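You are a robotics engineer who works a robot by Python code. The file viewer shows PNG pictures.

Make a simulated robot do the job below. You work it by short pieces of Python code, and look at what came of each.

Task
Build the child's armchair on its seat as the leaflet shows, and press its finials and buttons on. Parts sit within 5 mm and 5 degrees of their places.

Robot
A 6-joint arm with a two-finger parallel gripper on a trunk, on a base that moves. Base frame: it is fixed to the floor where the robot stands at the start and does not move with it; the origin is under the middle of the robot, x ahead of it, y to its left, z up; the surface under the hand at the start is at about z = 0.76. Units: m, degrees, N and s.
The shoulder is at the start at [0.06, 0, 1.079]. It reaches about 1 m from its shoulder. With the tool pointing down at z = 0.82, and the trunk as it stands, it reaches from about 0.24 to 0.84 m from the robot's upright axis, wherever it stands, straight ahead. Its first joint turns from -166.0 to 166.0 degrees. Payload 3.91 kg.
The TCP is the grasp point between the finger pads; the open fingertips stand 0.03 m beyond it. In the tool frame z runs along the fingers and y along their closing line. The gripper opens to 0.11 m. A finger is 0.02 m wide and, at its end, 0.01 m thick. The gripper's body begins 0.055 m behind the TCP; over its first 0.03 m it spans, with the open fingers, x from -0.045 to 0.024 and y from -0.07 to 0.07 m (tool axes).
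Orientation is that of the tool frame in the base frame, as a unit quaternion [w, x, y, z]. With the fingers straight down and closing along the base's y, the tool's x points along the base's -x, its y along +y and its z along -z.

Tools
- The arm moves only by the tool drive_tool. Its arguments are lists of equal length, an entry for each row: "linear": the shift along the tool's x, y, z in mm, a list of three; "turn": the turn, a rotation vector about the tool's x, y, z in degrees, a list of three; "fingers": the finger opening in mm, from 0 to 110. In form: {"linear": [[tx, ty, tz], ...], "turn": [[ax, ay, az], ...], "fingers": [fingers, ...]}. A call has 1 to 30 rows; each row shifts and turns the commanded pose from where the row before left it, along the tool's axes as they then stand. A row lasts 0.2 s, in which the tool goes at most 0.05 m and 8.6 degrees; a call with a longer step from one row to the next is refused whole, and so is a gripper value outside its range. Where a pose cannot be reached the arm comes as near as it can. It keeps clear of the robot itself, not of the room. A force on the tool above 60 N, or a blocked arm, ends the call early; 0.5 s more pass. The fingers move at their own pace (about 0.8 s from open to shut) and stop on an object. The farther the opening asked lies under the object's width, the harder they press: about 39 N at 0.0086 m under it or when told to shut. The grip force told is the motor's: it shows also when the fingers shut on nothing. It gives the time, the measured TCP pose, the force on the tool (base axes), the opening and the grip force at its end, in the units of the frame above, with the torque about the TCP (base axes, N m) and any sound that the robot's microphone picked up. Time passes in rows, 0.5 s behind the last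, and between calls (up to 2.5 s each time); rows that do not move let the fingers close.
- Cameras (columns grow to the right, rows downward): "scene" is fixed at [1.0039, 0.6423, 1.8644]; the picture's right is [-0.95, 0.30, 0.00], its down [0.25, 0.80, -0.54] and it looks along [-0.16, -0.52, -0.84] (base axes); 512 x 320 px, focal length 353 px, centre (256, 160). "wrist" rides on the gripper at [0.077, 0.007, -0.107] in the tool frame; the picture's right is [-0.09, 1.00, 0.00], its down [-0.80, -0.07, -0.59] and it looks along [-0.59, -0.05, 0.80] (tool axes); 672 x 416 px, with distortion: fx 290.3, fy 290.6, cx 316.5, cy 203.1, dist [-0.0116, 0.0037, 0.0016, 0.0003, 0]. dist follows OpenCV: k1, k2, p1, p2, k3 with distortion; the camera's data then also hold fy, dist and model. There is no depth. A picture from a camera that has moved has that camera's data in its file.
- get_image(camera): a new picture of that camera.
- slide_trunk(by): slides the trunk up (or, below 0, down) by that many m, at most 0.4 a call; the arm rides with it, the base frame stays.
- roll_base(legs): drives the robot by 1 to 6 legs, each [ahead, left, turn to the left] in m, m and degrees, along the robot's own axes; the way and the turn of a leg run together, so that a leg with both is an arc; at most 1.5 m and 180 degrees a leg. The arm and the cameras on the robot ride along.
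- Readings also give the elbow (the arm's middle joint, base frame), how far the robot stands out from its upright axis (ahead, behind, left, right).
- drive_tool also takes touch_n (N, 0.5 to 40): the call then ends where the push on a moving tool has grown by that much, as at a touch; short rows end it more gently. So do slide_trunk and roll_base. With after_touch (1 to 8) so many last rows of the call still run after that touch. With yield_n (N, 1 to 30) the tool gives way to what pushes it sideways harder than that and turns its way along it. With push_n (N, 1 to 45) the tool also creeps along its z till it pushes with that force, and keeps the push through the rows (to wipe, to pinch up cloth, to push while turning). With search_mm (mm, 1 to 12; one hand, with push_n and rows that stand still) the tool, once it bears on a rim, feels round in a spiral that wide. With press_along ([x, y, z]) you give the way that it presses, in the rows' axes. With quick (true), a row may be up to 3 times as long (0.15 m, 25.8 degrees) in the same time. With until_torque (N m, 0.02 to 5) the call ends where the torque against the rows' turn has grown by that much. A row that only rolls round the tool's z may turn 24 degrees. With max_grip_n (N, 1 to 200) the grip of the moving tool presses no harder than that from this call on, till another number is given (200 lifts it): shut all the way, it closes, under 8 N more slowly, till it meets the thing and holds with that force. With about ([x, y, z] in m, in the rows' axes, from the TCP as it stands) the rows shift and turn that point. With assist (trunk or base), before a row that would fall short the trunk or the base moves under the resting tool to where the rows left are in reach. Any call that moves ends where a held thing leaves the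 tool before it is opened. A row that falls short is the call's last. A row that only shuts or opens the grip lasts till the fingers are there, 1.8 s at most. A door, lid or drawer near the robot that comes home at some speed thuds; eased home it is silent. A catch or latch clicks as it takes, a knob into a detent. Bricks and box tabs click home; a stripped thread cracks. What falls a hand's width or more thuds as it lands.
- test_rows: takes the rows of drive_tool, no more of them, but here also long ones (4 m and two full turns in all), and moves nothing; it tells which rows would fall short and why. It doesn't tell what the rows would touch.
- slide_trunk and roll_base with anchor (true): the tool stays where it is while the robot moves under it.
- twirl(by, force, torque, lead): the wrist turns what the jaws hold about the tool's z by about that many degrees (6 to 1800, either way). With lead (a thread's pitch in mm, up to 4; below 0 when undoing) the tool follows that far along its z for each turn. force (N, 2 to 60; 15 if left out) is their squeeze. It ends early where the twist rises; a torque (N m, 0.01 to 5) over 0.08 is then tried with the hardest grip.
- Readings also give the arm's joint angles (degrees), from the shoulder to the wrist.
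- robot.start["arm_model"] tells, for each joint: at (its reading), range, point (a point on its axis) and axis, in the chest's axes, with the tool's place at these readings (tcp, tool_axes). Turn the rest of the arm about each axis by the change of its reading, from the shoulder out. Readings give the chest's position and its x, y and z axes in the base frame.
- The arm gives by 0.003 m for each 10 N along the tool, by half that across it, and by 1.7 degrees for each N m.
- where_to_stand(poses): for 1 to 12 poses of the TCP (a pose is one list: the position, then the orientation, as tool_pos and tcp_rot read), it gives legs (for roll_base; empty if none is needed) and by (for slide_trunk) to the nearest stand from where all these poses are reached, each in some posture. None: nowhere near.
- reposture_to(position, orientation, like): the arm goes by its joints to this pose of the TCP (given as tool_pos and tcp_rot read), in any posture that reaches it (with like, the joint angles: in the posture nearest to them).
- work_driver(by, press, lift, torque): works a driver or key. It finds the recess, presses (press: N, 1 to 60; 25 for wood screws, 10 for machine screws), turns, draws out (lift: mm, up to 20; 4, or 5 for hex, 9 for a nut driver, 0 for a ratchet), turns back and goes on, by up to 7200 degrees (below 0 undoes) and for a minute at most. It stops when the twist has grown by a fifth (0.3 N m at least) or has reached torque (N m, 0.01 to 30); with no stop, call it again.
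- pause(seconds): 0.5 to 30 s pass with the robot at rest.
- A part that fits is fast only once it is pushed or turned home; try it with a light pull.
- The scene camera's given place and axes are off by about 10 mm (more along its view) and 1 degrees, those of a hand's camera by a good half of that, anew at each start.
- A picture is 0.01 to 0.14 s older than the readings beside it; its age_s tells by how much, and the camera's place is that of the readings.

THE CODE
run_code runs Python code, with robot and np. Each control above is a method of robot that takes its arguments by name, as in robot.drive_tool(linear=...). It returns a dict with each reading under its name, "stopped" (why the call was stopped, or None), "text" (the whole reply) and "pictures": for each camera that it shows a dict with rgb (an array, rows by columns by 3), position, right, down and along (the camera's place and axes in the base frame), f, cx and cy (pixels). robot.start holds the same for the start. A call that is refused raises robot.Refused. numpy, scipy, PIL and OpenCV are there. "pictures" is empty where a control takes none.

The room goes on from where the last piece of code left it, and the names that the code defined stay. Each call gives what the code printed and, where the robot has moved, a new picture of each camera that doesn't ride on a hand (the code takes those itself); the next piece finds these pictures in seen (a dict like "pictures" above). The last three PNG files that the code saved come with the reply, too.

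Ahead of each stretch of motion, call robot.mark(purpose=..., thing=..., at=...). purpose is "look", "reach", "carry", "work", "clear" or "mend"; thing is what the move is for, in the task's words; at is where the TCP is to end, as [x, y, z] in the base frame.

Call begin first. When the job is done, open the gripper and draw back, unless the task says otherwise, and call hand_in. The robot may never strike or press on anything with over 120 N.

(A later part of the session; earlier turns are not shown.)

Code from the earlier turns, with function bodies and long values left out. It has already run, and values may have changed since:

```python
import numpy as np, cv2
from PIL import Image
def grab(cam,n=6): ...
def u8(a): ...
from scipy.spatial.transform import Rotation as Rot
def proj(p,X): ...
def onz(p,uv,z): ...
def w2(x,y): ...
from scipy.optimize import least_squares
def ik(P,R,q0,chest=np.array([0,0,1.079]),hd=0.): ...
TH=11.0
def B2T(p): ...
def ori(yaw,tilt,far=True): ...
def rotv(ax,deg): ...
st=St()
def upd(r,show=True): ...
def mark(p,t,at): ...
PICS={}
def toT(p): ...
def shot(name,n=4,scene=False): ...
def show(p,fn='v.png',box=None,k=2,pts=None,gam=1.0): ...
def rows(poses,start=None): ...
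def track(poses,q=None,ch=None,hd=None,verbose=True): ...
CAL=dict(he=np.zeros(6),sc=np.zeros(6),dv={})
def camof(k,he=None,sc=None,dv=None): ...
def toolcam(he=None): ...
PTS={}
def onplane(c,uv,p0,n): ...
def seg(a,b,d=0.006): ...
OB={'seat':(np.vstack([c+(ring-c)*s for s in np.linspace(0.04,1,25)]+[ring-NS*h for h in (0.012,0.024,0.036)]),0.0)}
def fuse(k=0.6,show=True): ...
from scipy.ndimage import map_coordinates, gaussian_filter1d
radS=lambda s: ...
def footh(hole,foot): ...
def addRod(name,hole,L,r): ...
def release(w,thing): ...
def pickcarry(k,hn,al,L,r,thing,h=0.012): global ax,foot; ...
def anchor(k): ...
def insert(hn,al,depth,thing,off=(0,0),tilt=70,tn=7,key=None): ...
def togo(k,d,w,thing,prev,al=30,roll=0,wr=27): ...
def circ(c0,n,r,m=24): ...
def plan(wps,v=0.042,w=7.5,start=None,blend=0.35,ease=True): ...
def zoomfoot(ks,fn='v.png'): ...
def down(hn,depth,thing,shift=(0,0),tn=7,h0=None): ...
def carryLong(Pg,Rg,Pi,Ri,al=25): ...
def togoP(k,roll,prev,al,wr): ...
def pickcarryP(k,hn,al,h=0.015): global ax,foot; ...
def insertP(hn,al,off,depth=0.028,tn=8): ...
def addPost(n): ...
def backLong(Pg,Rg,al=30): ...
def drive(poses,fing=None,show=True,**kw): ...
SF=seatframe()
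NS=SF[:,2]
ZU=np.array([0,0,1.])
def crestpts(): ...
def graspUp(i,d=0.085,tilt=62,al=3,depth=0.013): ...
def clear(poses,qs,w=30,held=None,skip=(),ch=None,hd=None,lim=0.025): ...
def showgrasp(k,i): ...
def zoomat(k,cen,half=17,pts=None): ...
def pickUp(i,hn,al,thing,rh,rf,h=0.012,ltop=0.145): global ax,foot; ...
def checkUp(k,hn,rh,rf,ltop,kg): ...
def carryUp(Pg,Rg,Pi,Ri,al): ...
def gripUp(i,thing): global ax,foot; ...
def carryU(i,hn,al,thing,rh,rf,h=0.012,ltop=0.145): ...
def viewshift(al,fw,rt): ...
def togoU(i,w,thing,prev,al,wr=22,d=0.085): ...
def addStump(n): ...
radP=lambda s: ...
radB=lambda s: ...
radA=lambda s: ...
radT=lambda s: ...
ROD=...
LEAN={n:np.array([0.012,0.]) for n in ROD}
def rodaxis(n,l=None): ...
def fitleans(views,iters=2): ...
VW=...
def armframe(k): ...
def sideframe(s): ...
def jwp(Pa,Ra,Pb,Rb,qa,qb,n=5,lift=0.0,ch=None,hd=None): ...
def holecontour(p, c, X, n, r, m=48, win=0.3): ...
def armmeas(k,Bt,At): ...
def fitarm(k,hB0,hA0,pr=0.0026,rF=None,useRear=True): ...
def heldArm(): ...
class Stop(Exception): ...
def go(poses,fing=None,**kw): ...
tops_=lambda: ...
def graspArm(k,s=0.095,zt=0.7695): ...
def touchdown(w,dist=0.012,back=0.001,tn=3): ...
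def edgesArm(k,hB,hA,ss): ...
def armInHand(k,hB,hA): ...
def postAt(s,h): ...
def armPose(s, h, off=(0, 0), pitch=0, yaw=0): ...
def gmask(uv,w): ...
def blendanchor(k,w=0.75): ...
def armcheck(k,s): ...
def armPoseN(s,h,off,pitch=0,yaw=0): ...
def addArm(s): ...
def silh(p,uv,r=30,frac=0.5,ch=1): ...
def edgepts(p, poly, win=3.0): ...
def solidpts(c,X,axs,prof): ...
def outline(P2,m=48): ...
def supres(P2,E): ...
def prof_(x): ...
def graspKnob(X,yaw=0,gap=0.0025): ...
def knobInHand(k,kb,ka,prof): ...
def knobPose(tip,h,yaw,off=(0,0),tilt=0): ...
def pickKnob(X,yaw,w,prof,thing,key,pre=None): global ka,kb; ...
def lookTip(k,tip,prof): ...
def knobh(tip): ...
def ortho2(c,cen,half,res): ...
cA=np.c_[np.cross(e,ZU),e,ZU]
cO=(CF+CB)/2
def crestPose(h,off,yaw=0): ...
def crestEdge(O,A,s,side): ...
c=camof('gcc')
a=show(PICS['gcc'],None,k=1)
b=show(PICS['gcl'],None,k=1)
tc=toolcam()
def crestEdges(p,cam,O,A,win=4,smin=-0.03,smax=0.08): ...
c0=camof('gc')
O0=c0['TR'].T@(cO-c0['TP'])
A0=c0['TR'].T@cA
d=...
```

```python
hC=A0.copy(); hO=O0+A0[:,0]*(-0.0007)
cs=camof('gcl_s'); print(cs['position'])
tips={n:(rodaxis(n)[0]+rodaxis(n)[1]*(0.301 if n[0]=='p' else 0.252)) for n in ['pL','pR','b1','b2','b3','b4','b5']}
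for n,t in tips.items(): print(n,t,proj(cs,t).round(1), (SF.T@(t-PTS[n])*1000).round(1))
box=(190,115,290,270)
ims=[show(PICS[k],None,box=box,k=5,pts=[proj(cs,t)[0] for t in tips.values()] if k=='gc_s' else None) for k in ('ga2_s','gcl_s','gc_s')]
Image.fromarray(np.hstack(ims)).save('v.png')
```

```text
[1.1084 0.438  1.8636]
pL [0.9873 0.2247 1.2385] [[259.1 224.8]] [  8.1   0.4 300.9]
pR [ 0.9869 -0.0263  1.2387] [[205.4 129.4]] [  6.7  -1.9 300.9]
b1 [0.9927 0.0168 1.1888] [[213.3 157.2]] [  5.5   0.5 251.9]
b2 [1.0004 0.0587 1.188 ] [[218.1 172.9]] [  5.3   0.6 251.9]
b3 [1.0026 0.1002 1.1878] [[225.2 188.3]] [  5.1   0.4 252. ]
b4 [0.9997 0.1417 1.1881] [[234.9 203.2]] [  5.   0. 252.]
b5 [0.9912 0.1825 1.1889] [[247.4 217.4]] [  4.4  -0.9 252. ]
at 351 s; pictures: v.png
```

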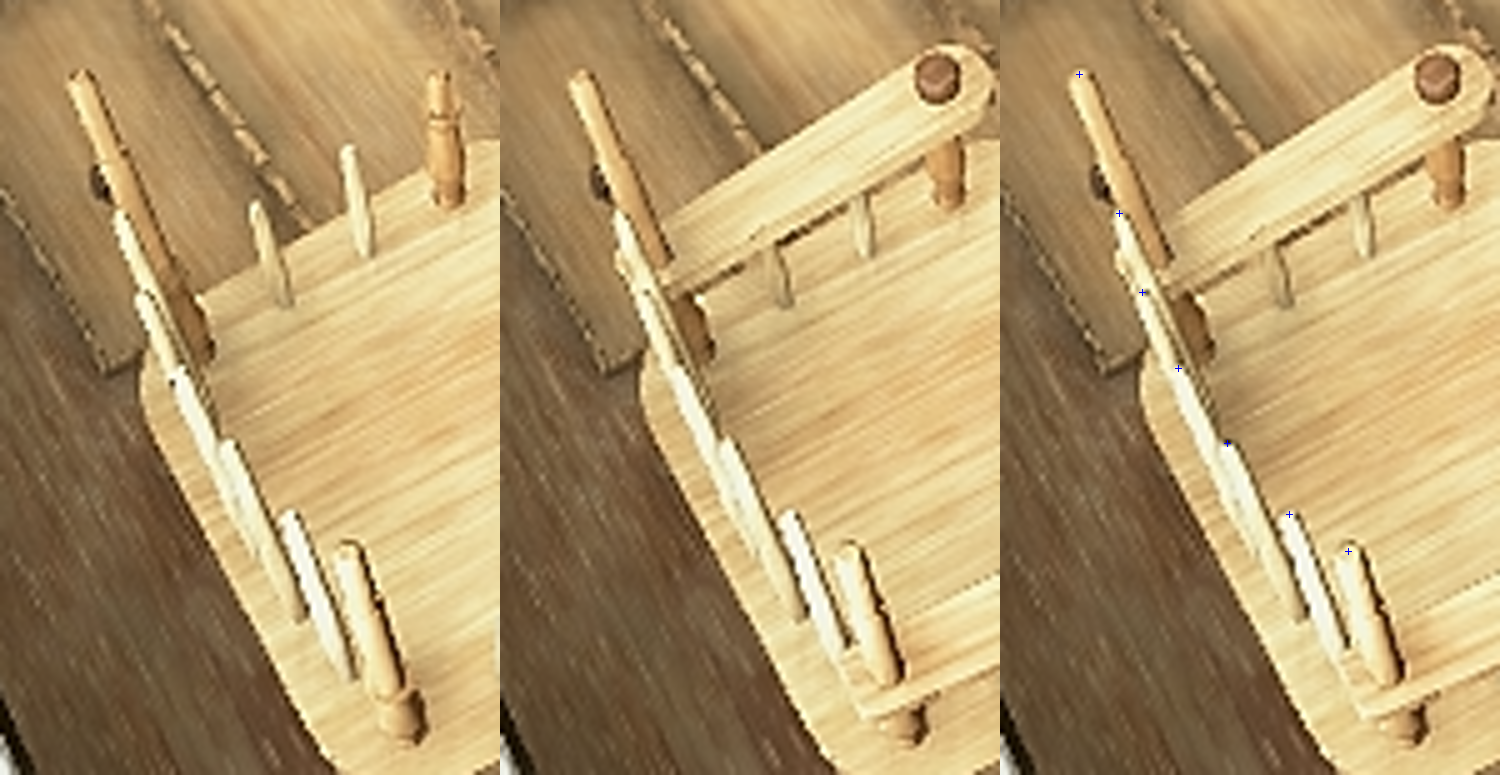

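```python
def shiftfit(ka_,kb_,uv,r=5):
    A=PICS[ka_]['rgb'];B=PICS[kb_]['rgb']; yy,xx=np.mgrid[-r:r+1,-r:r+1]; xx=xx+uv[0]; yy=yy+uv[1]
    Ag=[gaussian_filter(A[...,j],0.8) for j in range(3)]; Bg=[gaussian_filter(B[...,j],0.8) for j in range(3)]
    a=np.array([map_coordinates(g,[yy,xx],order=3) for g in Ag])
    def f(x): return (np.array([map_coordinates(g,[yy+x[1],xx+x[0]],order=3) for g in Bg])*x[2]+x[3]-a).ravel()
    s=least_squares(f,[0,0,1,0],loss='soft_l1',f_scale=3); return s.x[:2].round(2),np.std(s.fun).round(1)
from scipy.ndimage import gaussian_filter
for n in ['pL','pR','b5','b4','b3','b2','b1']:
    uv=proj(cs,tips[n])[0]+[0,2]
    print(n,[shiftfit(k,'gc_s',uv,4) for k in ('rstR' and 'ga2_s','m_s','kL_s')])
print('ref',shiftfit('ga2_s','gc_s',np.array([455.,287]),6),shiftfit('ga2_s','gc_s',np.array([267.,286]),6))
for d in ([0.001,0,0],[0,0.001,0]): print([(proj(cs,tips[n]+d)-proj(cs,tips[n])).round(2) for n in ('pL','pR')])
```

```text
pL [(array([0.17, 0.  ]), np.float64(7.3)), (array([ 0.16, -0.21]), np.float64(7.4)), (array([-0.86,  0.34]), np.float64(13.2))]
pR [(array([ 0.06, -0.33]), np.float64(8.8)), (array([ 0.04, -0.05]), np.float64(8.5)), (array([-0.05,  0.  ]), np.float64(5.0))]
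b5 [(array([-0.  ,  0.04]), np.float64(4.9)), (array([-0.02,  0.01]), np.float64(4.4)), (array([0.  , 0.05]), np.float64(4.4))]
b4 [(array([0.07, 0.02]), np.float64(11.8)), (array([ 0.  , -0.12]), np.float64(4.2)), (array([0.01, 0.03]), np.float64(12.6))]
b3 [(array([0.01, 0.24]), np.float64(7.3)), (array([0.02, 0.04]), np.float64(8.9)), (array([0.02, 0.06]), np.float64(2.5))]
b2 [(array([0.09, 0.24]), np.float64(13.7)), (array([-0.06,  0.03]), np.float64(13.6)), (array([ 0.  , -0.02]), np.float64(4.0))]
b1 [(array([-0.06, -0.01]), np.float64(4.1)), (array([-0.02,  0.03]), np.float64(3.6)), (array([-0.01,  0.01]), np.float64(2.5))]
ref (array([ 0., -0.]), np.float64(1.4)) (array([0.  , 0.06]), np.float64(1.1))
[array([[-0.47,  0.24]]), array([[-0.42,  0.17]])]
[array([[0.25, 0.45]]), array([[0.18, 0.32]])]
at 351 s; pictures: none, as the robot has not moved
```

```python
ss_=np.linspace(-0.146,0.146,7)
def heldCrest():
    out=[]
    for dz in (-0.011,-0.039):
        X=hO+ss_[:,None]*hC[:,1]+(0.0229*(1-(ss_/0.1245)**2))[:,None]*hC[:,0]+dz*hC[:,2]
        out+=[(X[i],X[i+1],0.0125) for i in range(6)]
    return out
HC=heldCrest()
Pc=np.array([0.61,-0.135,1.27]); Rc=ori(90,0,False)
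pl=plan([(st.cP+np.array([-0.005,0.005,0.10]),st.cR),(np.array([0.66,-0.34,1.17]),ori(45,0,False)),(Pc,Rc)],v=0.045,w=7.5)
qs,e=track(pl); b=clear(pl,qs,24,held=HC,skip=('table','rim'))
for base in [(0.84,0.815),(0.86,0.815),(0.87,0.82),(0.88,0.815),(0.88,0.83),(0.89,0.82)]:
    o=[]
    for h in (0.31,0.305,0.233):
        P,R=crestPose(h,(7,-0.7)); q,e=ik(P,R,[-20,58,11,-6,113,-163],np.array([base[0],base[1],1.124]),-90); o.append((q.round(0),round(e,1)))
    print(base,o)
cs=camof('gcl_s'); print('handle',onplane(cs,(128,312),np.array([1.16,0,0]),np.array([1.,0,0])),onplane(cs,(128,312),np.array([1.13,0,0]),np.array([1.,0,0])))
```

```text
rows 19 ikerr 0.0 maxstep [5. 6. 5. 0. 3. 5.] min [ -9.  12.  48.  -0.  55. -81.] max [ 29.  77.  83.   0.  86. -31.] end [ -9.  12.  82.  -0.  86. -81.]
  near: {'held11-block': (21, 0)}
(0.84, 0.815) [(array([ -22.,   56.,   16.,   -6.,  111., -160.]), np.float64(0.0)), (array([ -22.,   55.,   17.,   -6.,  110., -160.]), np.float64(0.0)), (array([ -21.,   54.,   32.,   -5.,   97., -159.]), np.float64(0.0))]
(0.86, 0.815) [(array([ -20.,   54.,   19.,   -6.,  109., -162.]), np.float64(0.0)), (array([ -20.,   54.,   20.,   -6.,  108., -162.]), np.float64(0.0)), (array([ -20.,   53.,   33.,   -5.,   96., -161.]), np.float64(0.0))]
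(0.87, 0.82) [(array([ -19.,   55.,   18.,   -6.,  110., -163.]), np.float64(0.0)), (array([ -19.,   54.,   19.,   -6.,  109., -163.]), np.float64(0.0)), (array([ -19.,   53.,   33.,   -6.,   96., -162.]), np.float64(0.0))]
(0.88, 0.815) [(array([ -19.,   53.,   21.,   -6.,  108., -163.]), np.float64(0.0)), (array([ -19.,   53.,   22.,   -6.,  107., -163.]), np.float64(0.0)), (array([ -18.,   52.,   35.,   -6.,   95., -162.]), np.float64(0.0))]
(0.88, 0.83) [(array([ -18.,   57.,   14.,   -6.,  111., -164.]), np.float64(0.0)), (array([ -18.,   56.,   15.,   -6.,  110., -164.]), np.float64(0.0)), (array([ -18.,   55.,   30.,   -6.,   97., -163.]), np.float64(0.0))]
(0.89, 0.82) [(array([ -18.,   54.,   20.,   -6.,  109., -164.]), np.float64(0.0)), (array([ -18.,   53.,   21.,   -6.,  108., -164.]), np.float64(0.0)), (array([ -17.,   52.,   34.,   -6.,   95., -163.]), np.float64(0.0))]
handle [1.16   0.3719 1.6352] [1.13   0.4104 1.7681]
at 351 s; pictures: none, as the robot has not moved
```

```python
mark('carry','crest rail',Pc); go(pl,0); fuse(); shot('cc1',6,True)
a=show(PICS['cc1'],None,k=2,gam=0.8); Image.fromarray(a).save('v.png')
c=camof('cc1'); Image.fromarray(ortho2(c,(0.2,0.6,0),(0.9,0.8),0.002)).save('o.png')
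```

```text
t 355.7 P [ 0.6104 -0.1349  1.2688] w 23.5 grip 38.8 F [-0.3  0.7 -1.5] T [ 0.   -0.04 -0.01] q [ -9.  12.  82.   0.  86. -81.] | None
    fused-cmd mm [-0.   0.3 -0.6] deg [0.15 0.33 0.21]
at 356 s; pictures: scene, v.png, o.png
```

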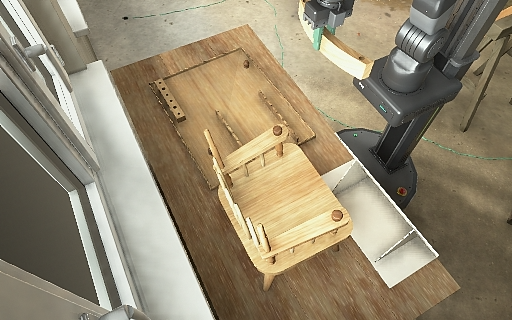

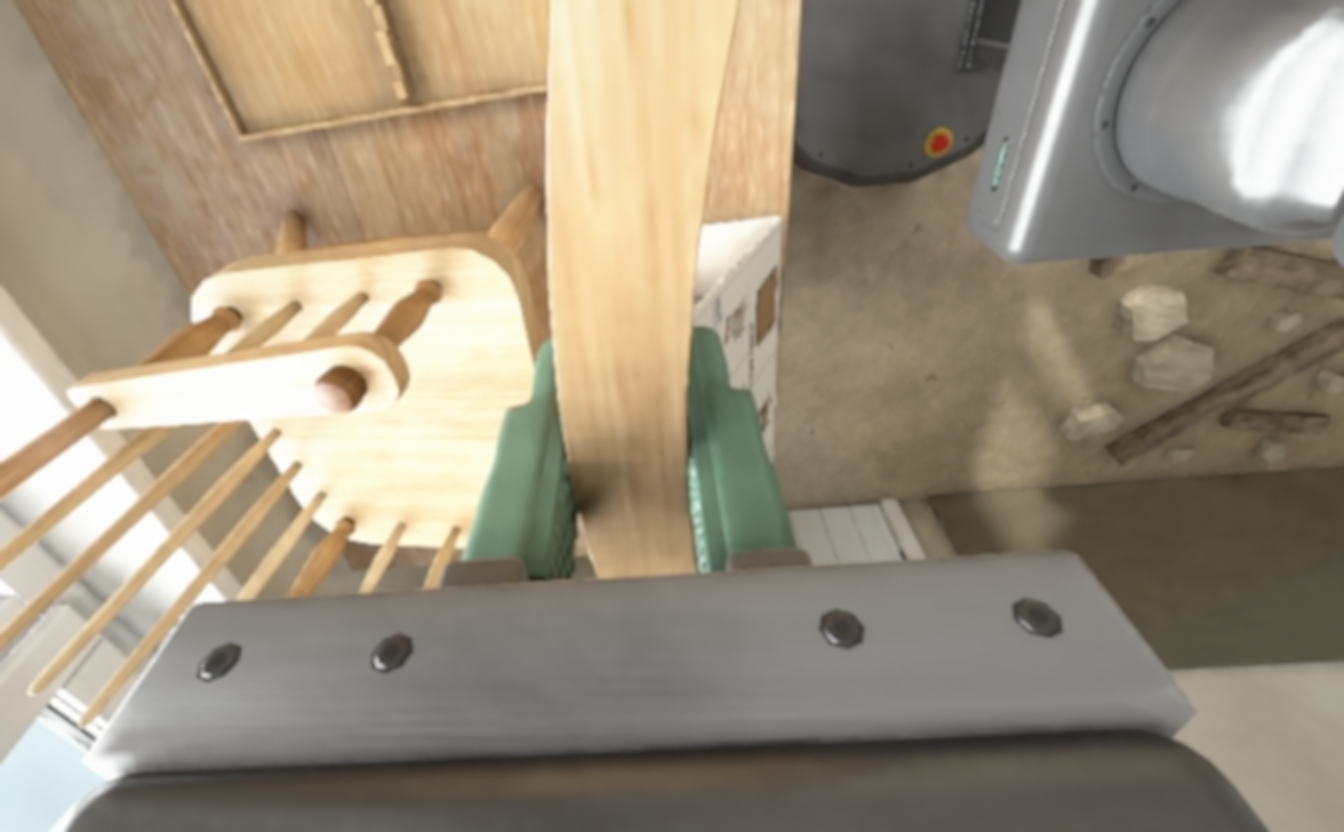

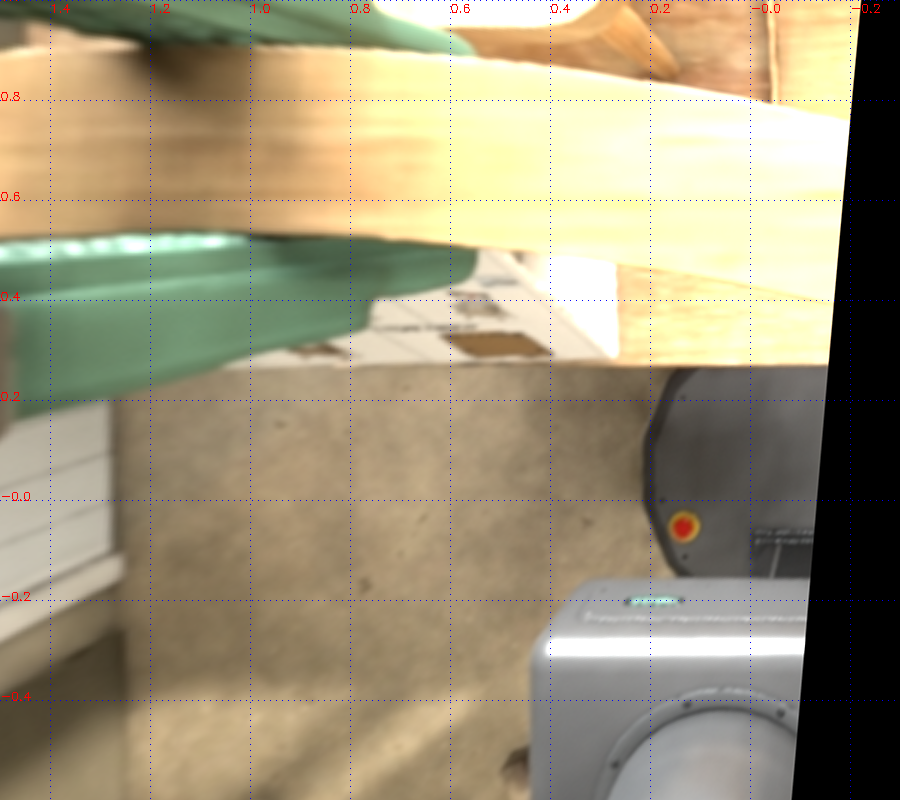

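```python
def basepose():
    x,y,h=st.r['robot x, y, heading']; p=B2T([x,y,0]); return p[:2],h-TH
bp,bh=basepose(); print(bp,bh)
tgt=np.array([0.122,0.523]); d=rotv([0,0,1],-bh)[:2,:2]@(tgt-bp); print(d)
mark('carry','crest rail',st.cP+np.r_[tgt-bp,0])
r=upd(robot.roll_base(legs=[[float(d[0]),float(d[1]),0.0]])); print(basepose(),r['stands out'])
shot('cc2',6,True); anchor('cc2')
Image.fromarray(show(PICS['cc2'],None,k=2,gam=0.8)).save('v.png')
c=camof('cc2'); Image.fromarray(ortho2(c,(0.55,0.9,0),(0.6,0.8),0.002)).save('o.png')
```

```text
[ 0.1471 -0.1326] -0.3000000000000007
[-0.0285  0.6555]
t 359.4 stop None P [0.5863 0.5161 1.2692] z [-0.006  0.001 -1.   ] w 23.5 grip 38.4 F [ 0.3 -0.3 -1.3] T [ 0.03 -0.03  0.01] q [ -8.9  11.9  81.9   0.1  86.5 -81.4]
(array([0.1259, 0.5222]), -0.5999999999999996) [0.517, 0.28, 0.28, 0.28]
at 359 s; pictures: scene, v.png, o.png
```

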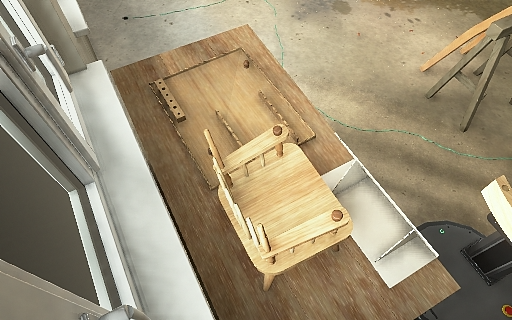

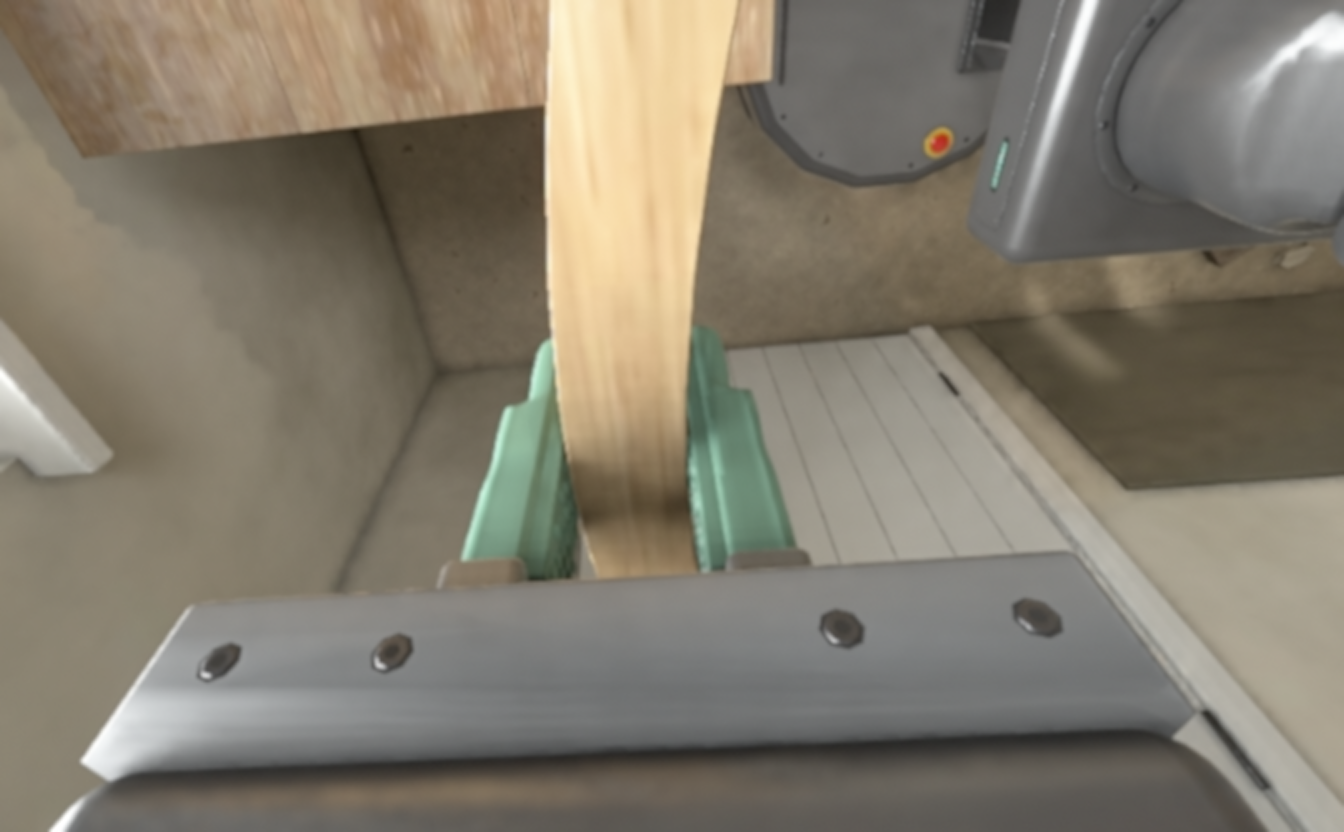

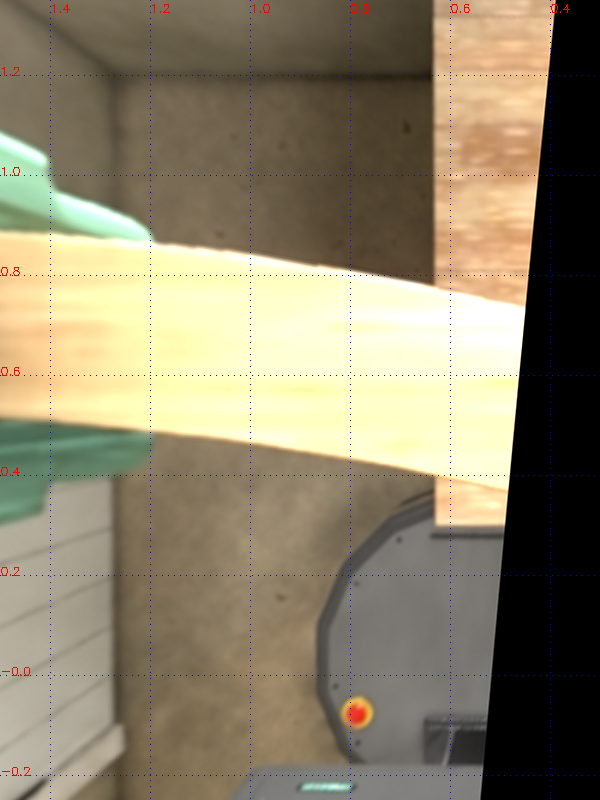

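```python
c=camof('cc2'); print(onz(c,w2(771,81),0.76),onz(c,w2(84,157),0.76),onz(c,w2(545,106),0.76))
print('sill',onplane(c,w2(112,457),np.array([1.2,0,0]),np.array([1.,0,0])),onz(c,w2(93,473),0.95),onz(c,w2(35,476),0.95))
cs=camof('cc2_s'); print(onz(cs,(460,287.3),0.76))
# earlier pictures that show the strip hidden by the crest
for k in PICS:
    if 'dist' in PICS[k]:
        cc=camof(k); X=np.array([[0.62,0.95,0.0],[0.62,1.1,0.3]]); uv=proj(cc,X); d=(X-cc['position'])@cc['along']
        lam=(0.76-cc['position'][2])/(X[:,2]-cc['position'][2]); Y=cc['position']+lam[:,None]*(X-cc['position'])
        if (d>0).any() and ((uv[:,0]>0)&(uv[:,0]<672)&(uv[:,1]>0)&(uv[:,1]<416)&((Y[:,1]>0.53)|(Y[:,0]<0.45))).any(): print(k,uv.round(0).tolist())
```

```text
[0.4542 0.5226 0.76  ] [1.1313 0.523  0.76  ] [0.667  0.5236 0.76  ]
sill [1.2    0.8089 0.8784] [1.1412 0.7723 0.95  ] [1.2007 0.7702 0.95  ]
[0.4539 0.5199 0.76  ]
w1 [[495.0, 18.0], [599.0, 20.0]]
i1 [[147.0, 326.0], [59.0, 296.0]]
i1b [[140.0, 325.0], [48.0, 292.0]]
i1c [[139.0, 329.0], [46.0, 296.0]]
i1d [[138.0, 329.0], [44.0, 295.0]]
i1e [[140.0, 324.0], [48.0, 291.0]]
ib4 [[134.0, 331.0], [42.0, 303.0]]
ib4b [[132.0, 332.0], [38.0, 303.0]]
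r5 [[128.0, 329.0], [30.0, 299.0]]
ib3 [[123.0, 333.0], [26.0, 306.0]]
ib3b [[121.0, 334.0], [23.0, 308.0]]
ipL [[166.0, 299.0], [81.0, 278.0]]
jpL [[158.0, 299.0], [68.0, 277.0]]
rP2 [[160.0, 300.0], [71.0, 278.0]]
iaL2 [[200.0, 225.0], [139.0, 175.0]]
ru3 [[197.0, 221.0], [133.0, 169.0]]
iaL1 [[216.0, 214.0], [160.0, 162.0]]
ru0 [[214.0, 212.0], [156.0, 157.0]]
istL [[238.0, 204.0], [190.0, 152.0]]
ru4 [[235.0, 200.0], [185.0, 146.0]]
cc1 [[329.0, 222.0], [333.0, 277.0]]
cc2 [[316.0, 121.0], [320.0, 180.0]]
at 359 s; pictures: none, as the robot has not moved
```

```python
bp,bh=basepose(); rad=0.454-bp[0]
mark('carry','crest rail',np.array([0.875,0.36,1.269]))
r=upd(robot.roll_base(legs=[[0.0,float(rad*np.radians(90+bh)),float(-90-bh)]])); bp,bh=basepose(); print(bp,bh,r['stands out'])
assert not r['stopped'] and abs(bh+90)<4 and abs(bp[1]-0.85)<0.03
tgt=np.array([0.875,0.822]); d=rotv([0,0,1],-bh)[:2,:2]@(tgt-bp); print(d)
r=upd(robot.roll_base(legs=[[float(d[0]),float(d[1]),0.0]])); print(basepose(),r['stands out'],st.ch,st.hd,r['trunk travel left (down, up)'])
shot('cc3',6,True); anchor('cc3')
Image.fromarray(show(PICS['cc3'],None,k=2,gam=0.8)).save('v.png'); show(PICS['cc3_s'],'s.png',k=3)
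```

```text
t 363.5 stop None P [0.4521 0.3876 1.2691] z [ 0.003  0.006 -1.   ] w 23.5 grip 39.2 F [-0.  -0.1 -2. ] T [-0.06  0.01 -0.02] q [ -8.9  11.9  81.9   0.1  86.5 -81.4]
    ['cut short: leg 1']
[0.453  0.8489] -90.3 [0.517, 0.28, 0.28, 0.28]
[0.0247 0.4221]
t 366.1 stop None P [0.8722 0.366  1.2699] z [ 0.003  0.006 -1.   ] w 23.5 grip 38.6 F [ 0.2 -0.1 -2.3] T [-0.01  0.01  0.  ] q [ -8.8  11.9  81.9   0.1  86.5 -81.4]
(array([0.8777, 0.8268]), -89.8) [0.517, 0.28, 0.28, 0.28] [0.8745 0.8263 1.1167] -89.95412221914829 [-0.532, 0.008]
at 366 s; pictures: scene, v.png, s.png
```

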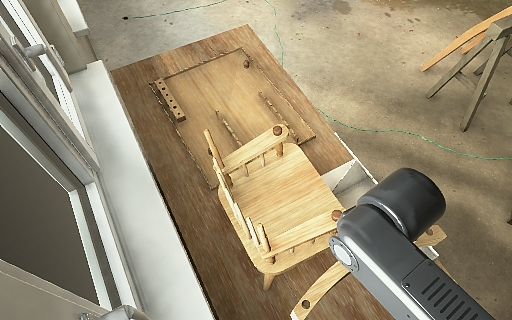

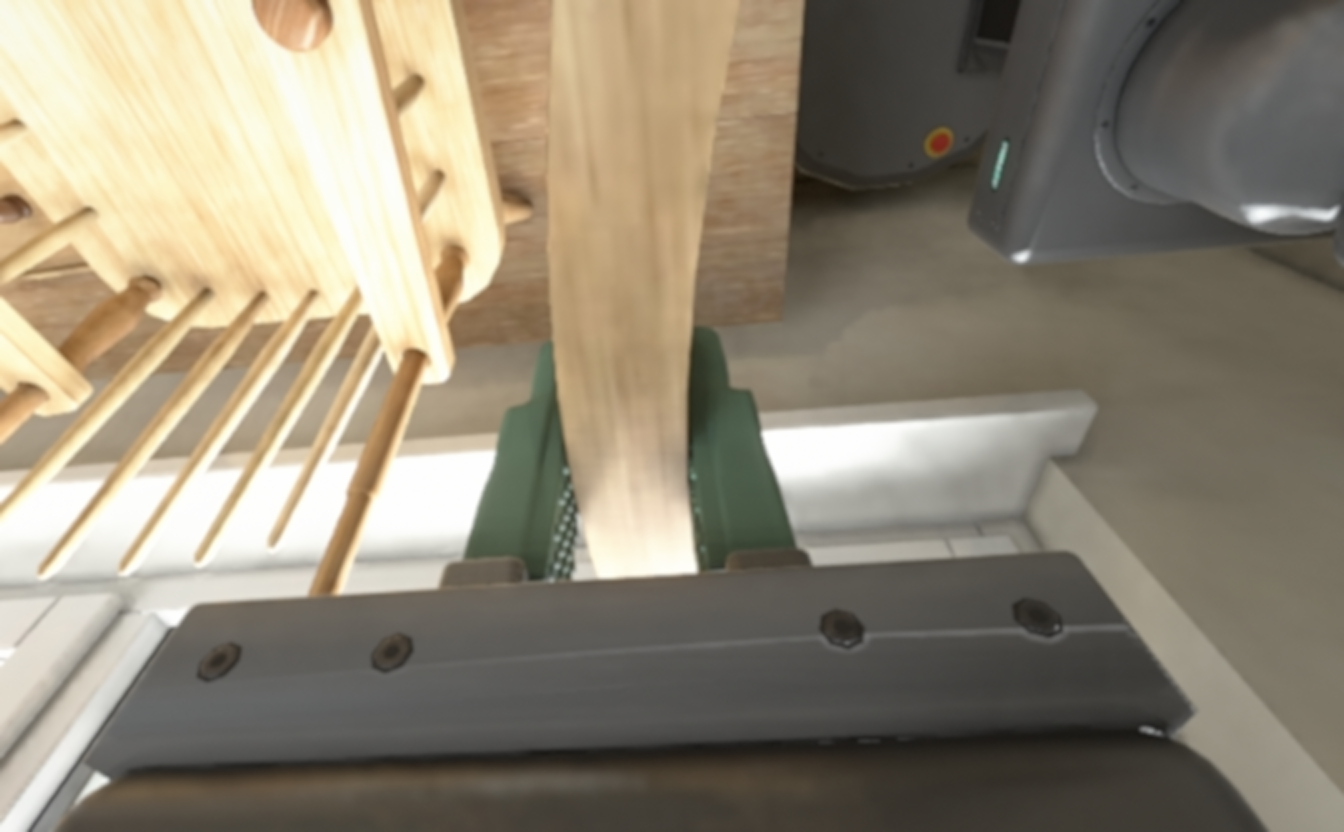

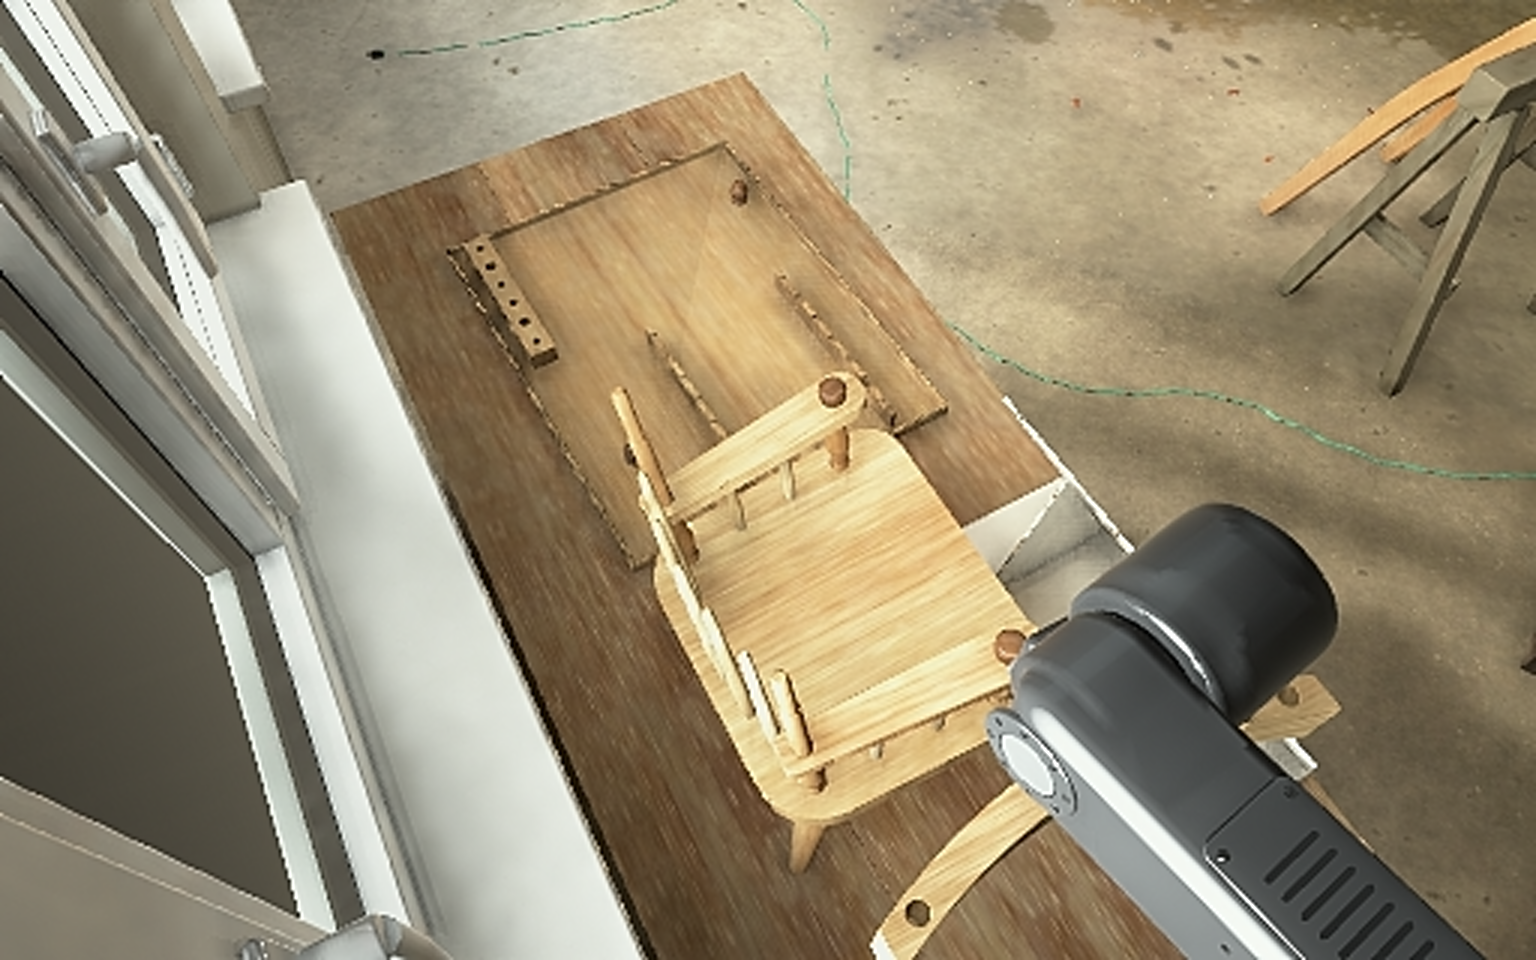

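```python
print([l for l in st.log[-2]['text'].split('\n') if 'cut' in l or 'bump' in l or 'heard' in l])
print(ROD['pL'][1],ROD['b3'][1])
PICS['cc3_s']=toT(grab('scene',16))
c=camof('cc3'); cs=camof('cc3_s')
def crestPts(O,A):
    s=np.linspace(-0.146,0.146,30)
    return np.vstack([crestEdge(O,A,s,1),crestEdge(O,A,s,-1),circ(O+A[:,1]*0.1245,A[:,2],0.0065,12),circ(O-A[:,1]*0.1245,A[:,2],0.0065,12)])
O=c['TP']+c['TR']@hO; A=c['TR']@hC
a=show(cs,None,box=(280,255,360,320),k=10,pts=proj(cs,crestPts(O,A))); b=show(cs,None,box=(400,205,460,270),k=10,pts=proj(cs,crestPts(O,A)))
Image.fromarray(np.hstack([a,b])).save('s.png')
pts=[]
for n in ['pL','pR','b1','b2','b3','b4','b5']:
    f,ax=rodaxis(n); pts+=list(proj(c,f+ax*np.linspace(0,0.301 if n[0]=='p' else 0.252,15)[:,None]))
show(c,'v.png',box=(0,100,260,310),k=5,pts=pts)
```

```text
['cut short: leg 1']
[0.12  0.128 0.136 0.144 0.152 0.16  0.168 0.176 0.184 0.192 0.2   0.208 0.216 0.224 0.245 0.253 0.261 0.269 0.277 0.285] [0.01 0.02 0.03 0.04 0.05 0.06 0.07 0.08 0.09 0.1  0.11 0.12 0.13 0.14 0.15 0.16 0.17 0.18 0.19 0.2  0.21 0.22 0.23]
at 366 s; pictures: s.png, v.png
```

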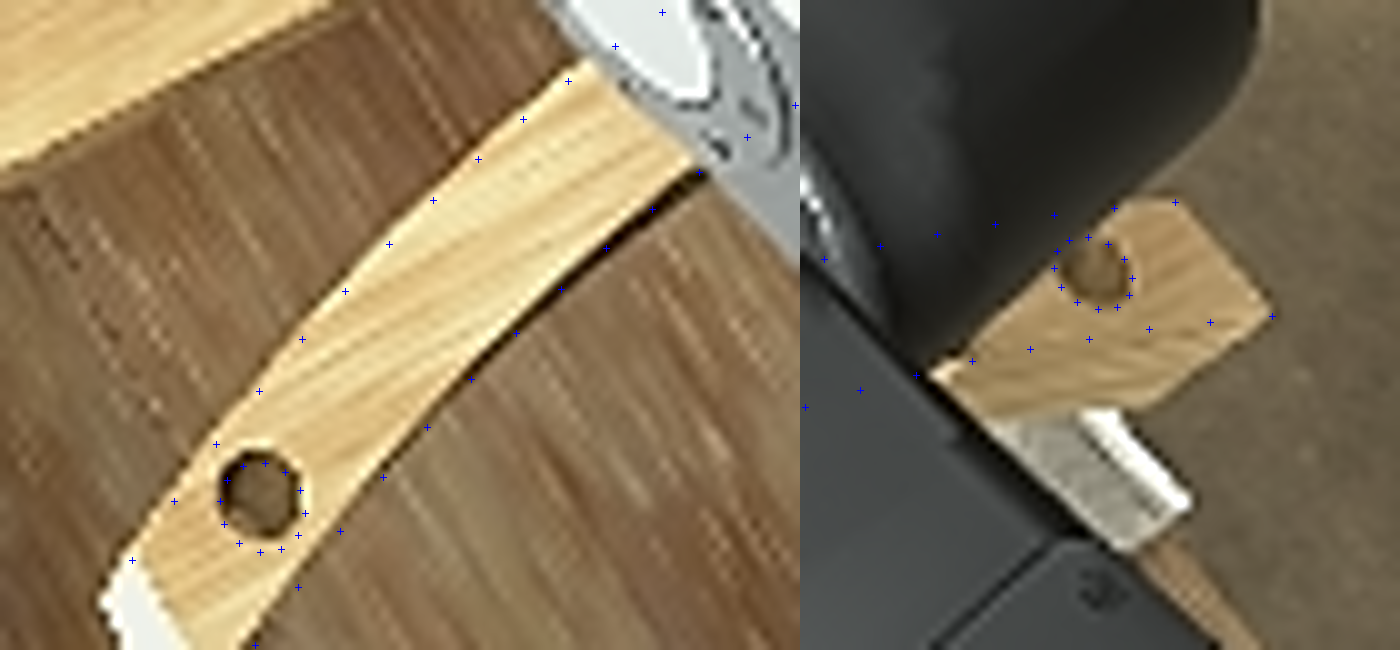

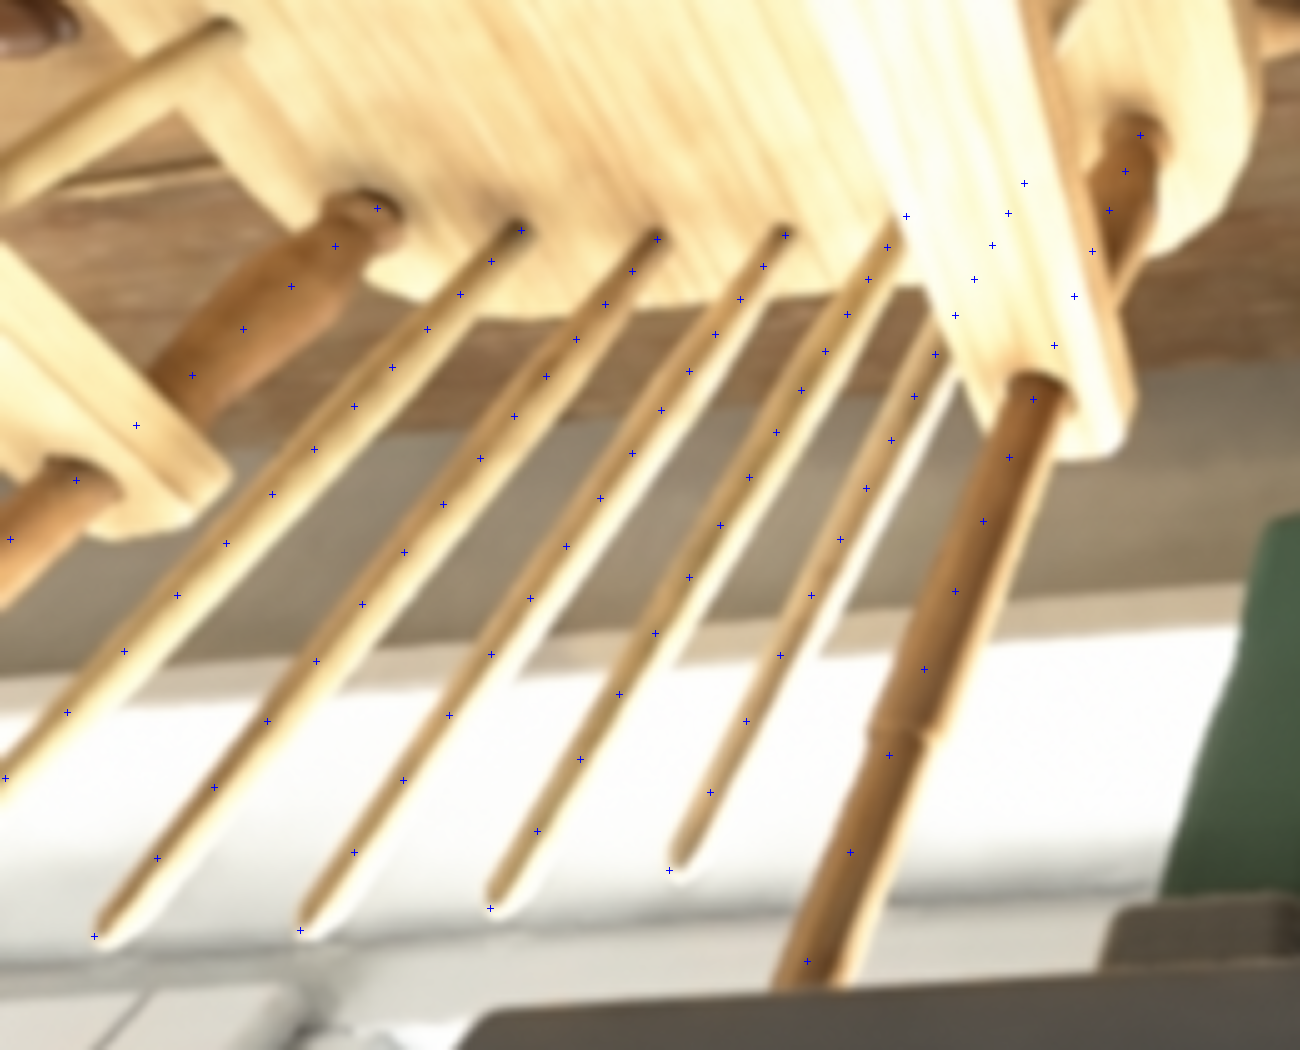

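```python
print(VW)
_gm=gmask
def gmask(uv,w):
    x,y=uv
    if not(2<x<670 and 2<y<414): return False
    if 23<w<24 and 268<x<375: return False
    return _gm(uv,w)
L0={k:v.copy() for k,v in LEAN.items()}
V2=dict(VW); V2['cc1']=['b1','b2','b3','b4','pR']; V2['cc3']=['b1','b2','b3','b4','b5','pL']
fitleans(V2)
for k in ('cc1','cc3'): print(k,(CAL['dv'][k][:3]*1000).round(2),np.degrees(CAL['dv'][k][3:]).round(2))
```

```text
{'ipR': ['b1', 'b2', 'b3', 'b4', 'b5', 'pL'], 'jpR': ['b1', 'b2', 'b3', 'b4', 'b5', 'pL'], 'rpR': ['b1', 'b2', 'b3', 'b4', 'b5', 'pL'], 'iaL2': ['b1', 'b2', 'b3', 'b4', 'b5', 'pL', 'pR'], 'ru3': ['b1', 'b2', 'b3', 'b4', 'b5', 'pL', 'pR'], 'iaL1': ['b1', 'b2', 'b3', 'b4', 'b5', 'pL', 'pR', 'aL2'], 'ru0': ['b1', 'b2', 'b3', 'b4', 'b5', 'pL', 'pR', 'aL2'], 'iaR2': ['b1', 'b2', 'b3', 'b4', 'b5', 'pL', 'pR', 'aL2', 'aL1'], 'ru5': ['b1', 'b2', 'b3', 'b4', 'b5', 'pL', 'pR', 'aL2', 'aL1'], 'iaR1': ['b1', 'b2', 'b3', 'b4', 'b5', 'pL', 'pR', 'aL2', 'aL1', 'aR2'], 'ru1': ['b1', 'b2', 'b3', 'b4', 'b5', 'pL', 'pR', 'aL2', 'aL1', 'aR2'], 'istL': ['b1', 'b2', 'b3', 'b4', 'b5', 'pL', 'pR', 'aL2', 'aL1'], 'ru4': ['b1', 'b2', 'b3', 'b4', 'b5', 'pL', 'pR', 'aL2', 'aL1'], 'istR': ['b1', 'b2', 'b3', 'b4', 'b5', 'pL', 'pR', 'aL2', 'aL1', 'aR2', 'aR1', 'stL'], 'jstR': ['b1', 'b2', 'b3', 'b4', 'b5', 'pL', 'pR', 'aL2', 'aL1', 'aR2', 'aR1', 'stL'], 'tL0': ['b1', 'b2', 'b3', 'b4', 'b5', 'pL', 'pR', 'aR2'], 'rstR': ['b1', 'b2', 'b3', 'b4', 'b5', 'pL', 'pR', 'aL2', 'aL1', 'aR2', 'aR1', 'stL'], 'tR0': ['b1', 'b2', 'b3', 'b4', 'b5', 'pL', 'pR', 'aR1', 'aR2', 'aL1', 'aL2'], 'tL1': ['b1', 'b2', 'b3', 'b4', 'b5', 'pL', 'aL1', 'aL2']}
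aL1 lean mm/100mm [1.38 0.21] sd [0.33 0.35] 65
aL2 lean mm/100mm [1.35 0.13] sd [0.31 0.22] 102
aR1 lean mm/100mm [ 1.47 -0.76] sd [1.15 0.58] 29
aR2 lean mm/100mm [1.27 0.15] sd [0.46 0.23] 80
b1 lean mm/100mm [2.26 0.37] sd [0.19 0.14] 128
b2 lean mm/100mm [2.19 0.47] sd [0.16 0.15] 163
b3 lean mm/100mm [2.03 0.27] sd [0.14 0.15] 161
b4 lean mm/100mm [1.94 0.05] sd [0.13 0.13] 166
b5 lean mm/100mm [ 1.71 -0.3 ] sd [0.17 0.1 ] 139
pL lean mm/100mm [2.76 0.24] sd [0.22 0.11] 63
pR lean mm/100mm [ 2.26 -0.54] sd [0.22 0.14] 42
stL lean mm/100mm [0.8  0.06] sd [0.61 1.98] 3
median res px 0.17890333433327757
cc1 [ 0.22 -1.03 -0.02] [ 0.03  0.03 -0.06]
cc3 [-0.37 -1.08  0.04] [ 0.01 -0.02 -0.02]
at 366 s; pictures: none, as the robot has not moved
```

```python
c=camof('cc3'); cs=camof('cc3_s')
for u in (1.1,1.15,1.2): print(u,onplane(cs,(35,50),np.array([u,0,0]),np.array([1.,0,0])),onplane(cs,(45,47),np.array([u,0,0]),np.array([1.,0,0])),onplane(cs,(128,312),np.array([u+0.02,0,0]),np.array([1.,0,0])))
def holeEdge(cs,O,A,sg,win=2.2):
    P2=proj(cs,circ(O+A[:,1]*0.1245*sg,A[:,2],0.0065,32))
    E=edgepts(cs,P2,win)
    for it in range(2):
        s=least_squares(lambda d:supres(P2+d[:2],E)+d[2],[0,0,0],loss='soft_l1',f_scale=0.3); E=edgepts(cs,P2+s.x[:2],1.5)
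    return P2.mean(0)+s.x[:2],s.x,len(E)
O=c['TP']+c['TR']@hO; A=c['TR']@hC
for sg in (1,-1):
    uv,d,n=holeEdge(cs,O,A,sg); X=onplane(cs,uv,O,A[:,2]); print(sg,uv,d,n,'crest-frame mm',(A.T@(X-O)*1000).round(2))
# is the scene camera true near the tips?
tips={n:(rodaxis(n)[0]+rodaxis(n)[1]*(0.301 if n[0]=='p' else 0.252)) for n in ['pL','pR','b1','b2','b3','b4','b5']}
a=show(cs,None,box=(248,215,272,239),k=25,pts=proj(cs,np.vstack([circ(tips['pL'],NS,0.004,12),circ(tips['pL']-NS*0.008,NS,0.006,12)])))
b=show(cs,None,box=(194,120,218,144),k=25,pts=proj(cs,np.vstack([circ(tips['pR'],NS,0.004,12),circ(tips['pR']-NS*0.008,NS,0.006,12)])))
Image.fromarray(np.hstack([a,b])).save('s.png')
for n,t in tips.items(): print(n,(SF.T@(t-PTS[n])*1000).round(1))
```

```text
1.1 [1.1    0.4843 1.8956] [1.1    0.4925 1.9013] [1.12   0.4232 1.8124]
1.15 [1.15   0.2098 1.7059] [1.15   0.1691 1.6777] [1.17   0.3591 1.5909]
1.2 [ 1.2    -0.0648  1.5162] [ 1.2    -0.1544  1.4542] [1.22   0.295  1.3693]
1 [305.4908 304.0249] [-0.098  -0.4346  0.0632] 32 crest-frame mm [  0.6  124.28  -0.  ]
-1 [428.8664 231.567 ] [ 0.2915  0.3227 -0.058 ] 32 crest-frame mm [  -0.68 -124.58   -0.  ]
pL [  8.6   0.8 300.9]
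pR [  7.1  -1.7 300.9]
b1 [  6.    1.  251.9]
b2 [  5.8   1.2 251.9]
b3 [  5.4   0.7 251.9]
b4 [  5.1   0.1 252. ]
b5 [  4.5  -0.8 252. ]
at 366 s; pictures: s.png
```

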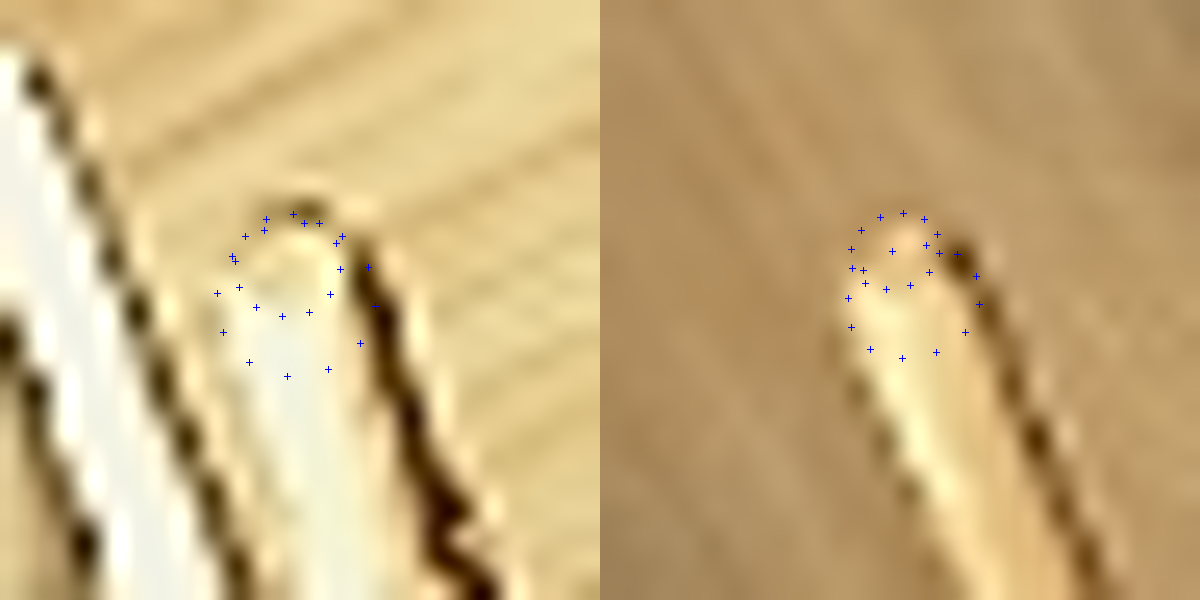

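```python
hC=hC@rotv([0,0,1],-0.3); HC=heldCrest()
def crestP(h,off,yaw=0,pitch=0,roll=0):
    mid=(PTS['pL']+PTS['pR'])/2; A=SF@rotv([0,1,0],pitch)@rotv([1,0,0],roll)@rotv([0,0,1],yaw); R=A@hC.T
    return mid+NS*h+SF@np.array([off[0],off[1],0])/1000+A[:,2]*0.05-R@hO,R
anchor('cc3')
Ph,Rh=crestP(0.311,(7.9,0.8),-0.35,1.0,-1.3); print(Ph)
from scipy.spatial.transform import Slerp
sl=Slerp([0,1],Rot.from_matrix([st.cR,Rh]))
pl=plan([(np.array([0.905,0.25,1.288]),sl(0.45).as_matrix()),(np.array([0.965,0.135,1.288]),sl(0.9).as_matrix()),(Ph,Rh)],v=0.036,w=7)
for n in ['pL','pR','b1','b2','b3','b4','b5']:
    f,a=rodaxis(n); OB[n]=(seg(f,f+a*(0.2955 if n[0]=='p' else 0.248),0.004),OB[n][1] if n[0]=='b' else 0.006)
qs,e=track(pl); b=clear(pl,qs,24,held=HC)
lin,tu=rows(pl); print(robot.test_rows(linear=lin,turn=tu,fingers=[0.]*len(pl))['text'][:600])
# lowest gap between the crest's underside and the post tips on the way
for i,(P,R) in enumerate(pl):
    O=P+R@hO;A=R@hC; o=[]
    for n in ('pL','pR'):
        L=A.T@(tips[n]-O); o.append((round((L[0]-0.0229*(1-(L[1]/0.1245)**2))*1000),round(L[1]*1000),round((-0.05-L[2])*1000)))
    print(i,o,qs[i+1].round(0))
```

```text
[1.0149 0.1026 1.2789]
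rows 17 ikerr 0.0 maxstep [2. 4. 7. 1. 2. 7.] min [ -19.   12.   16.   -7.   86. -163.] max [ -9.  55.  82.   0. 110. -81.] end [ -19.   55.   16.   -7.  110. -163.]
  near: {'held9-pL': (25, 10), 'held10-pL': (11, 13), 'held11-pL': (5, 16), 'held6-pR': (11, 16), 'held7-pR': (24, 16)}
every row is in reach
0 [(156, 110, -2), (403, 99, -5)] [ -9.  13.  80.   0.  87. -84.]
1 [(146, 96, -1), (388, 65, -4)] [ -9.  15.  78.  -0.  88. -88.]
2 [(132, 79, 1), (367, 18, -3)] [-10.  18.  74.  -1.  89. -94.]
3 [(118, 66, 3), (347, -23, -1)] [ -11.   20.   71.   -1.   90. -100.]
4 [(104, 57, 6), (327, -60, 1)] [ -11.   23.   67.   -2.   92. -107.]
5 [(89, 51, 8), (305, -92, 3)] [ -12.   25.   63.   -2.   93. -113.]
6 [(75, 48, 10), (281, -118, 5)] [ -12.   28.   59.   -3.   95. -120.]
7 [(61, 48, 11), (254, -139, 7)] [ -13.   31.   55.   -4.   96. -126.]
8 [(48, 51, 11), (223, -154, 8)] [ -14.   34.   50.   -4.   97. -132.]
9 [(37, 58, 12), (190, -163, 10)] [ -14.   37.   46.   -5.   99. -138.]
10 [(29, 69, 12), (154, -165, 12)] [ -15.   40.   41.   -5.  101. -145.]
11 [(26, 82, 12), (117, -161, 14)] [ -16.   43.   35.   -6.  103. -151.]
12 [(21, 98, 12), (74, -151, 15)] [ -17.   47.   29.   -7.  105. -157.]
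13 [(9, 111, 9), (36, -140, 14)] [ -18.   51.   23.   -7.  107. -160.]
14 [(3, 119, 8), (13, -132, 13)] [ -19.   54.   19.   -7.  109. -162.]
15 [(1, 123, 7), (3, -128, 13)] [ -19.   55.   17.   -7.  110. -163.]
16 [(0, 125, 7), (1, -127, 13)] [ -19.   55.   16.   -7.  110. -163.]
at 366 s; pictures: scene
```

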